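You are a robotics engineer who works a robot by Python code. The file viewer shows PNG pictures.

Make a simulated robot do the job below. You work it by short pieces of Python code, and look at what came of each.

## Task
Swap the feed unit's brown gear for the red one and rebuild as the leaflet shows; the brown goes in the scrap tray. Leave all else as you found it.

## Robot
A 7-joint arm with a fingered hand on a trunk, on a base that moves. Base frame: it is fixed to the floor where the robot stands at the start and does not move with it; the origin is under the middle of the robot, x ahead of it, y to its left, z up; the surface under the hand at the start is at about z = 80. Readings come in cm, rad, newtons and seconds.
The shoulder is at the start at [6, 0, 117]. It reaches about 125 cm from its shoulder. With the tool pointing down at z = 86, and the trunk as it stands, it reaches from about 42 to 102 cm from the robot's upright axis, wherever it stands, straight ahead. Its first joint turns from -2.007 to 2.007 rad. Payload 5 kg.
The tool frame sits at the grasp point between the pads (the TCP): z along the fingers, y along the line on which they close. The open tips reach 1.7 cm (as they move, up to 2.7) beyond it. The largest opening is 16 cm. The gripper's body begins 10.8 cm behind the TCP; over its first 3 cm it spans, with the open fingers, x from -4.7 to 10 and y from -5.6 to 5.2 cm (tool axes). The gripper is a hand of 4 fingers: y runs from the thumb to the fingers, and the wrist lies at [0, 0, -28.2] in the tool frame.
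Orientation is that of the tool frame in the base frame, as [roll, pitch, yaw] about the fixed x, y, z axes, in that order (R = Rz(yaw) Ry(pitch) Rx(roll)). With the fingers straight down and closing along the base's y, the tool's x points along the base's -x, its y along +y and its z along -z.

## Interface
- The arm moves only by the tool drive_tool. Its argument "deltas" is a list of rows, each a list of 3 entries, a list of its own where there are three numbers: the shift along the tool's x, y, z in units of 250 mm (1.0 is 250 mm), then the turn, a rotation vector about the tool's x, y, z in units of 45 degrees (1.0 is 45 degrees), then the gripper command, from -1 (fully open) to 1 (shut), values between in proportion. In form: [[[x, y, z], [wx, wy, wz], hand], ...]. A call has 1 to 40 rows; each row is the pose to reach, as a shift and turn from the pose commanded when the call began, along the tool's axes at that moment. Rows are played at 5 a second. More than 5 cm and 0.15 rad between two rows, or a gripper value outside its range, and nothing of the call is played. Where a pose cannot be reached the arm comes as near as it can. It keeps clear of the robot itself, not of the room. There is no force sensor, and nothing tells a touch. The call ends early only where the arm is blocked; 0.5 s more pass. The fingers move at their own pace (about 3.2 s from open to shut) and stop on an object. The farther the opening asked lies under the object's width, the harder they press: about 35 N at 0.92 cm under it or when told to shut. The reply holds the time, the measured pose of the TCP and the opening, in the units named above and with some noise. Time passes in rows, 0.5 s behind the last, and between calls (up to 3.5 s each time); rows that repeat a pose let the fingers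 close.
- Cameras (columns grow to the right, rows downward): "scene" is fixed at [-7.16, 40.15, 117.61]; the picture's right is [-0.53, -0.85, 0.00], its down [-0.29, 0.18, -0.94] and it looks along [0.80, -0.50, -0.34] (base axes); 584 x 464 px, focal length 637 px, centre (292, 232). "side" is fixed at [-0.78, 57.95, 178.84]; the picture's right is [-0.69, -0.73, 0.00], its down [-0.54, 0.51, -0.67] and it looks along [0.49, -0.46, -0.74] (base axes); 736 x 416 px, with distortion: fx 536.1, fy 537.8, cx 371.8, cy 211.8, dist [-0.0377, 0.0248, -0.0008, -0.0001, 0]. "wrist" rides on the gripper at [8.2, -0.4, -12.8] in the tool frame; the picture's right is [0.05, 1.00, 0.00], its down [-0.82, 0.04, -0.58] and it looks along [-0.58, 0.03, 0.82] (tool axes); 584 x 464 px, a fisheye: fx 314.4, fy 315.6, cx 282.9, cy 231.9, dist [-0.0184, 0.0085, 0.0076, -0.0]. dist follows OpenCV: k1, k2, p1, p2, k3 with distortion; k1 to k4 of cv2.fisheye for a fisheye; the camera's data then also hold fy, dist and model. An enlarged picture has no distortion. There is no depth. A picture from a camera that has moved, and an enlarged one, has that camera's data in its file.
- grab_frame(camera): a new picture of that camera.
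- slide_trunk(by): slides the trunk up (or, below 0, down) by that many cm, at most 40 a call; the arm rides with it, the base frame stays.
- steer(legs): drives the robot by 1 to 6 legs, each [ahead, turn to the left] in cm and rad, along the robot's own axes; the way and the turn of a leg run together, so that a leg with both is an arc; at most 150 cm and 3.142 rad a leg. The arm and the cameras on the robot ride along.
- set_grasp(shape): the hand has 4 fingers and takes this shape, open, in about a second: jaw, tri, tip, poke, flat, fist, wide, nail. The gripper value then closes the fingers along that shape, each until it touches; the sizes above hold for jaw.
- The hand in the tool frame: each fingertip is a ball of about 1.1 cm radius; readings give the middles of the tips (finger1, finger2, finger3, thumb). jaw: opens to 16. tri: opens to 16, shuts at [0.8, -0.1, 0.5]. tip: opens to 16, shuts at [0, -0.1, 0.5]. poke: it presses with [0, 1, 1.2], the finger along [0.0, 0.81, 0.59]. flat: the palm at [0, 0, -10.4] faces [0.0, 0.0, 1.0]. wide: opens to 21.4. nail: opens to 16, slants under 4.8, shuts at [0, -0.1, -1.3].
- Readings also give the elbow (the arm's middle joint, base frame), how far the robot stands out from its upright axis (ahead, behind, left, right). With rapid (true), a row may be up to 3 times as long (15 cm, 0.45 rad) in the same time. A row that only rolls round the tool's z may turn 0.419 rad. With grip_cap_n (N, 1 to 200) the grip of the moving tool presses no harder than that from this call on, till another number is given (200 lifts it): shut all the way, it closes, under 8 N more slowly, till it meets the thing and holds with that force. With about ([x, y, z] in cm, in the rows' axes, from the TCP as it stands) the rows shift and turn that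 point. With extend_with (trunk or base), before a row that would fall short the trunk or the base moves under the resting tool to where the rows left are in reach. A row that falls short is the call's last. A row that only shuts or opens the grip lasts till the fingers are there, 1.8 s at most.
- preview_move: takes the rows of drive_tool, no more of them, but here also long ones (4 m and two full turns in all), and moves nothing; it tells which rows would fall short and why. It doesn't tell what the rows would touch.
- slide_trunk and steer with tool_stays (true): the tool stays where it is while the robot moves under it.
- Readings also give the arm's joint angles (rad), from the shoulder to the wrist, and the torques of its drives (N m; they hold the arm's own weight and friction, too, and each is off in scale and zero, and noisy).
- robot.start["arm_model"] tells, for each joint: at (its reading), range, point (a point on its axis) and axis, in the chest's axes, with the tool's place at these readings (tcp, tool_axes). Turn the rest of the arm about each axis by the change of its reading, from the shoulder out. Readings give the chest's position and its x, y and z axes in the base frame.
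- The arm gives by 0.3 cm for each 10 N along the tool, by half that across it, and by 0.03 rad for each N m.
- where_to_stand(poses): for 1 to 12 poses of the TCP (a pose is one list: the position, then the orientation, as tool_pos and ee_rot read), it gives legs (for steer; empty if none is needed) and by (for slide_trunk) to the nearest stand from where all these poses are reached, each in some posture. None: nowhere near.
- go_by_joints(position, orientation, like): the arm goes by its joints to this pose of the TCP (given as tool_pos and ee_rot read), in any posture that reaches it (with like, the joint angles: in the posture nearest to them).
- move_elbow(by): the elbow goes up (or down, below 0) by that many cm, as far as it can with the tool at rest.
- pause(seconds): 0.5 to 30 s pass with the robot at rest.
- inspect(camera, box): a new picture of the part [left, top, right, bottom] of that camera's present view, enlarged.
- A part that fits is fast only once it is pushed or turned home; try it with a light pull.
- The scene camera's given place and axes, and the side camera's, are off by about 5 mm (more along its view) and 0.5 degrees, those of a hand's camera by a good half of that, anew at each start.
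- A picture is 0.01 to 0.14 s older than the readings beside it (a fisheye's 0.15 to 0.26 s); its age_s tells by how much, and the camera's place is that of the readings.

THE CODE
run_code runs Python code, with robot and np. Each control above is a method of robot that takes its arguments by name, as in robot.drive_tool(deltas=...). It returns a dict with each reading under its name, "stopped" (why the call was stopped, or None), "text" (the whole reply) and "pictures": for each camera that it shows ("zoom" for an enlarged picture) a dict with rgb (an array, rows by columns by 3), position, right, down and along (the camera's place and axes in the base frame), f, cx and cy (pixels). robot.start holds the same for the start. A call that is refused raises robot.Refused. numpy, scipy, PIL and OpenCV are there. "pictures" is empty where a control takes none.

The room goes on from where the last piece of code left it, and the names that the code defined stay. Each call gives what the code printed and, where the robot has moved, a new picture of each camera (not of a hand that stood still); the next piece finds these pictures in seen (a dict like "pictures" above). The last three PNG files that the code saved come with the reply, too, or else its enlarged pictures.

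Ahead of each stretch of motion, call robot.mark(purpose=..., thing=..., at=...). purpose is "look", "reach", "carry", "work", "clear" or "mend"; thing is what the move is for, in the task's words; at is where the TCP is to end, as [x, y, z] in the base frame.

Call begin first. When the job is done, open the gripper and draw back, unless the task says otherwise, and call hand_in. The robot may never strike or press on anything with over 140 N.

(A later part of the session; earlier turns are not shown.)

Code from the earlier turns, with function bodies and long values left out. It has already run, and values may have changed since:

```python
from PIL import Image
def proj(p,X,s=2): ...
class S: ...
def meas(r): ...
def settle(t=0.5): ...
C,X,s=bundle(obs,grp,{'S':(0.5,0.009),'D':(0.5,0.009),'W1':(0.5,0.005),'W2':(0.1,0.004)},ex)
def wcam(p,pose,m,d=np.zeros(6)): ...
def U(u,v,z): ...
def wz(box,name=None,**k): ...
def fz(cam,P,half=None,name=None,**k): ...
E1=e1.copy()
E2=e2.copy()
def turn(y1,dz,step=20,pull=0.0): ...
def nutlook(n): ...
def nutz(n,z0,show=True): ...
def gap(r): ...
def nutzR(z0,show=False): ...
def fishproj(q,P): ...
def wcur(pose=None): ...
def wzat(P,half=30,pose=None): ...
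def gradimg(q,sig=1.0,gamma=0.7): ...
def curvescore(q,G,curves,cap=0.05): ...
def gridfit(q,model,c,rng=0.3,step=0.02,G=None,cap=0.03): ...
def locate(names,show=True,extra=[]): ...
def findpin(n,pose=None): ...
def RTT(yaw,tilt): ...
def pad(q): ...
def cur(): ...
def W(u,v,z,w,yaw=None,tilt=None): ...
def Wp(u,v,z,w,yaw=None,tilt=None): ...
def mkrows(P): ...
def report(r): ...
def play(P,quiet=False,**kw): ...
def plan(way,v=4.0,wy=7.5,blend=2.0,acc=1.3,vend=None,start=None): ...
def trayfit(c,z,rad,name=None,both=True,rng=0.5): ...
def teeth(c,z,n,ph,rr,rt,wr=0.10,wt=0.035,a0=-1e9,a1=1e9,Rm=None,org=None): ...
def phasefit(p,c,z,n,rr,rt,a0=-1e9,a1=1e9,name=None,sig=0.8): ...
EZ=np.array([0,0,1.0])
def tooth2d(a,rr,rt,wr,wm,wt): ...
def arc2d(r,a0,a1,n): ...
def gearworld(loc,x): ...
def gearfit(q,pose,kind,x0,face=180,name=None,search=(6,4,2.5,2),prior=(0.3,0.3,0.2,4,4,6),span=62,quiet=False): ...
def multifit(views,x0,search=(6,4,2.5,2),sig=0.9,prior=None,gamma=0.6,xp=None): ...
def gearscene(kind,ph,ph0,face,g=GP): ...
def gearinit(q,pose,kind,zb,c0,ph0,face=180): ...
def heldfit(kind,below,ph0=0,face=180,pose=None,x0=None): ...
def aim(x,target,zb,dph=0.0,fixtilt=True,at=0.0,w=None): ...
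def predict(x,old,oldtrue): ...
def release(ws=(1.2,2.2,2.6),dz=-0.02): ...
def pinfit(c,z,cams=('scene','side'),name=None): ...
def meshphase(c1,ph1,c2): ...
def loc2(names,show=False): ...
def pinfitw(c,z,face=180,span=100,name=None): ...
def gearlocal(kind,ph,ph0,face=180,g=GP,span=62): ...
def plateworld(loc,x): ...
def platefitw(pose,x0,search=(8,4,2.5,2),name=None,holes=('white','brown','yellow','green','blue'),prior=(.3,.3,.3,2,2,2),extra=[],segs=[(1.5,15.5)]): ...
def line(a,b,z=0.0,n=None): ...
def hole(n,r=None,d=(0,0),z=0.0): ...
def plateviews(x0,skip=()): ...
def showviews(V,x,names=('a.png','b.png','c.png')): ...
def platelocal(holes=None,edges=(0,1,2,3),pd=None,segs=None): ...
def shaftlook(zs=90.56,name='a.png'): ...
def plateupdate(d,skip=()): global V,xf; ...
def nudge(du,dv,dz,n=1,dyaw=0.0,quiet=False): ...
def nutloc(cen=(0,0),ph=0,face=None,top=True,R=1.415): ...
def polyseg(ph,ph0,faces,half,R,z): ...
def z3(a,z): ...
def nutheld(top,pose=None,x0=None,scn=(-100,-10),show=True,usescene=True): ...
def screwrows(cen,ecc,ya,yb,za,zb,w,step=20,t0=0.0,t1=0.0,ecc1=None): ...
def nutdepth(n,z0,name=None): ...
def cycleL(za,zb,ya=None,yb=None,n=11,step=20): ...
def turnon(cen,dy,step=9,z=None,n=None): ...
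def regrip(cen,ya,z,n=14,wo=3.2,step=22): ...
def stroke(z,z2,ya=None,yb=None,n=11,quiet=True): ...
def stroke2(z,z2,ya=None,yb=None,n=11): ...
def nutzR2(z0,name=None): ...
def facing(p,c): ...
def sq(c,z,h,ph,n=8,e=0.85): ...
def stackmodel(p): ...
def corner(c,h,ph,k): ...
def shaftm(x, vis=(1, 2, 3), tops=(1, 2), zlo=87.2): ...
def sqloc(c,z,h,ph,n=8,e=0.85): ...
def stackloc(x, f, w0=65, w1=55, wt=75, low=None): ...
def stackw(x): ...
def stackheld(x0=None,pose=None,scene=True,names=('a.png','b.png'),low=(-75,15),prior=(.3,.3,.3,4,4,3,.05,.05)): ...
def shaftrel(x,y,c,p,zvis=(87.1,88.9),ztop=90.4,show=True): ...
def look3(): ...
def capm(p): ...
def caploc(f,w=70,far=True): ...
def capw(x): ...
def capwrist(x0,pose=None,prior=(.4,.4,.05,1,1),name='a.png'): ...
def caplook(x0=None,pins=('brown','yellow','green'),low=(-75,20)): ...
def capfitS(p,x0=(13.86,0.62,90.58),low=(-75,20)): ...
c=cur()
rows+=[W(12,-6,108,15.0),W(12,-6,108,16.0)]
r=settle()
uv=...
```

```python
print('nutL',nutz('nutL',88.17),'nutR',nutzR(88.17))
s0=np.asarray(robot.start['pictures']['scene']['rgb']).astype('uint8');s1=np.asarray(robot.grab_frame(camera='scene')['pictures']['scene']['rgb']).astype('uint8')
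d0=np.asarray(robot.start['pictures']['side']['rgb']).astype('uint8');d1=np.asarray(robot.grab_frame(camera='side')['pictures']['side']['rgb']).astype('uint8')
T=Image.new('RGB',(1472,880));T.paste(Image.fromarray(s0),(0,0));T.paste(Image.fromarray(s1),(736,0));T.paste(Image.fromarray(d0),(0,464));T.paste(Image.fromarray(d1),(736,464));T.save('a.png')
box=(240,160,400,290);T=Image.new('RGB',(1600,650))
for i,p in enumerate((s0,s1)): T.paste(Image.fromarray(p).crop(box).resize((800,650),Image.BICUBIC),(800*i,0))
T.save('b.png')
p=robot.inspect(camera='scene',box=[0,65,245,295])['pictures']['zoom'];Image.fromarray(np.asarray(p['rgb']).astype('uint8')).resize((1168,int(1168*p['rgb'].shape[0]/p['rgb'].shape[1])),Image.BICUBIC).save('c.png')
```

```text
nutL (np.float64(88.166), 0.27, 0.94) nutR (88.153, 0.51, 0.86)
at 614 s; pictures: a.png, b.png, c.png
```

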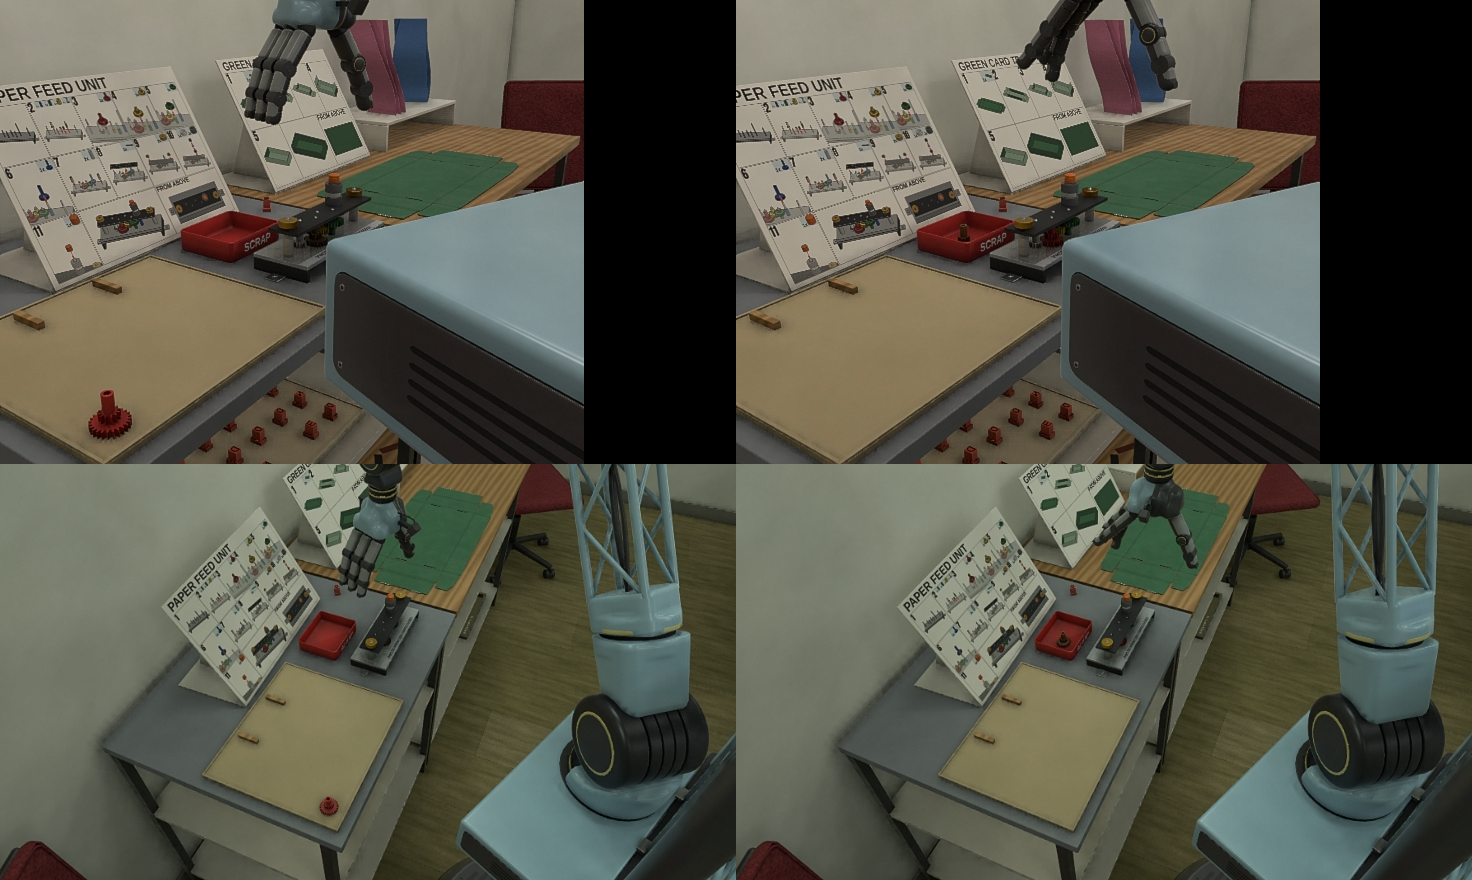

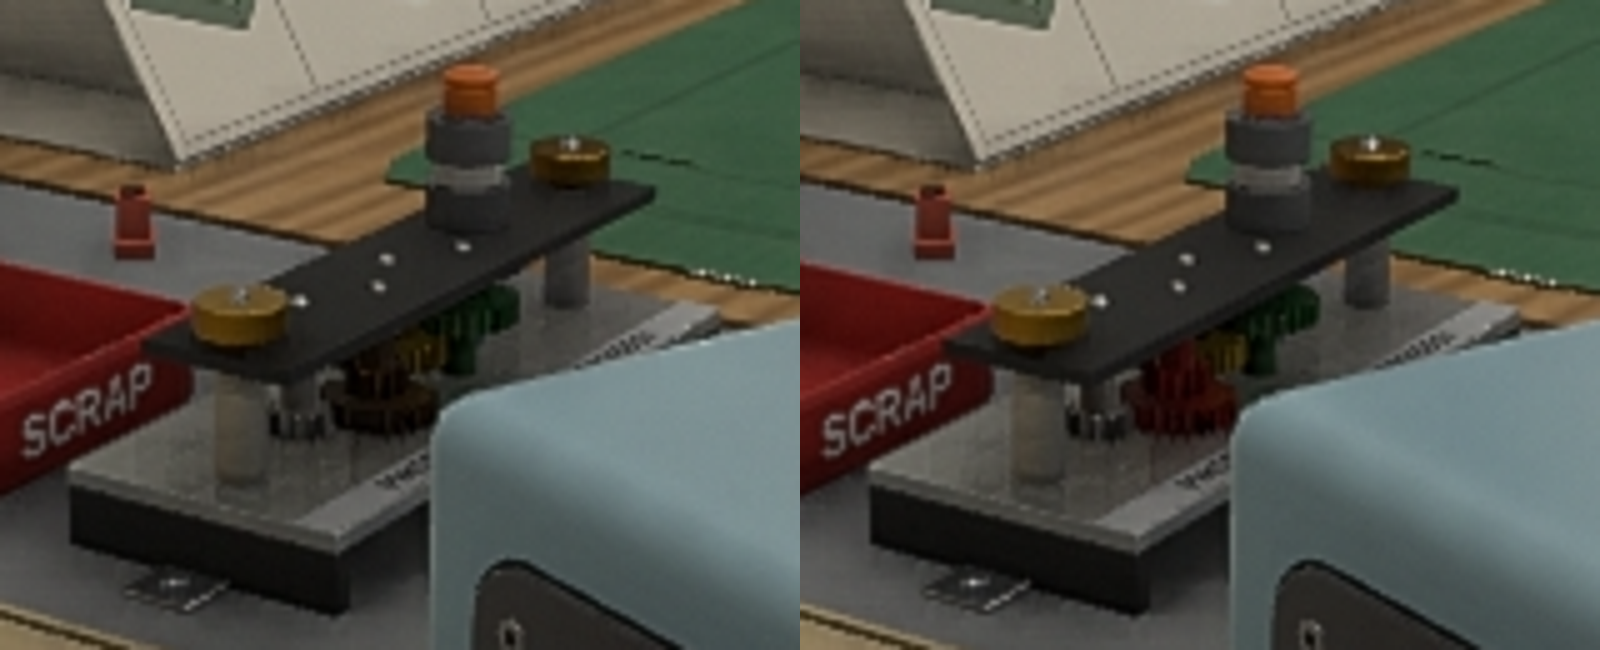

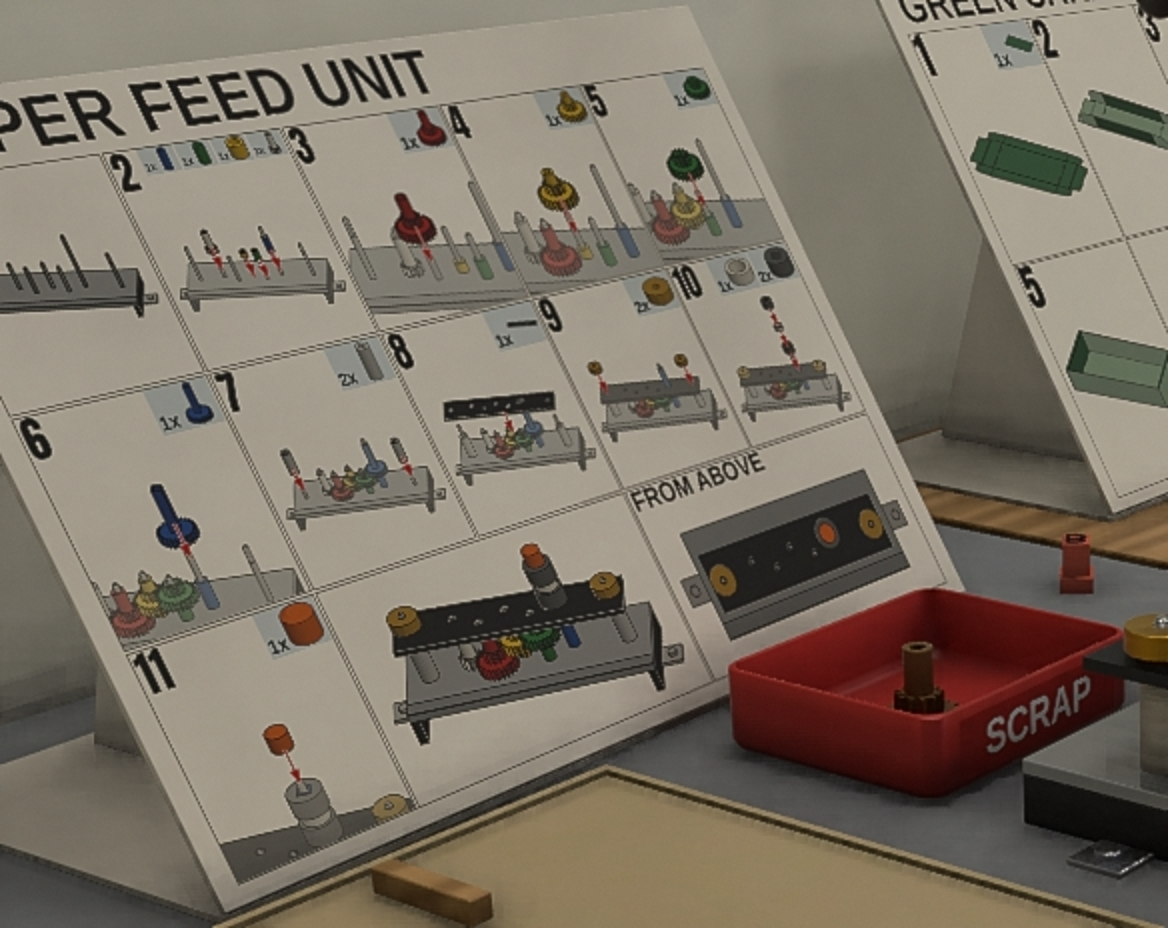

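Request:
hand_in()

```text
Handed in.
```

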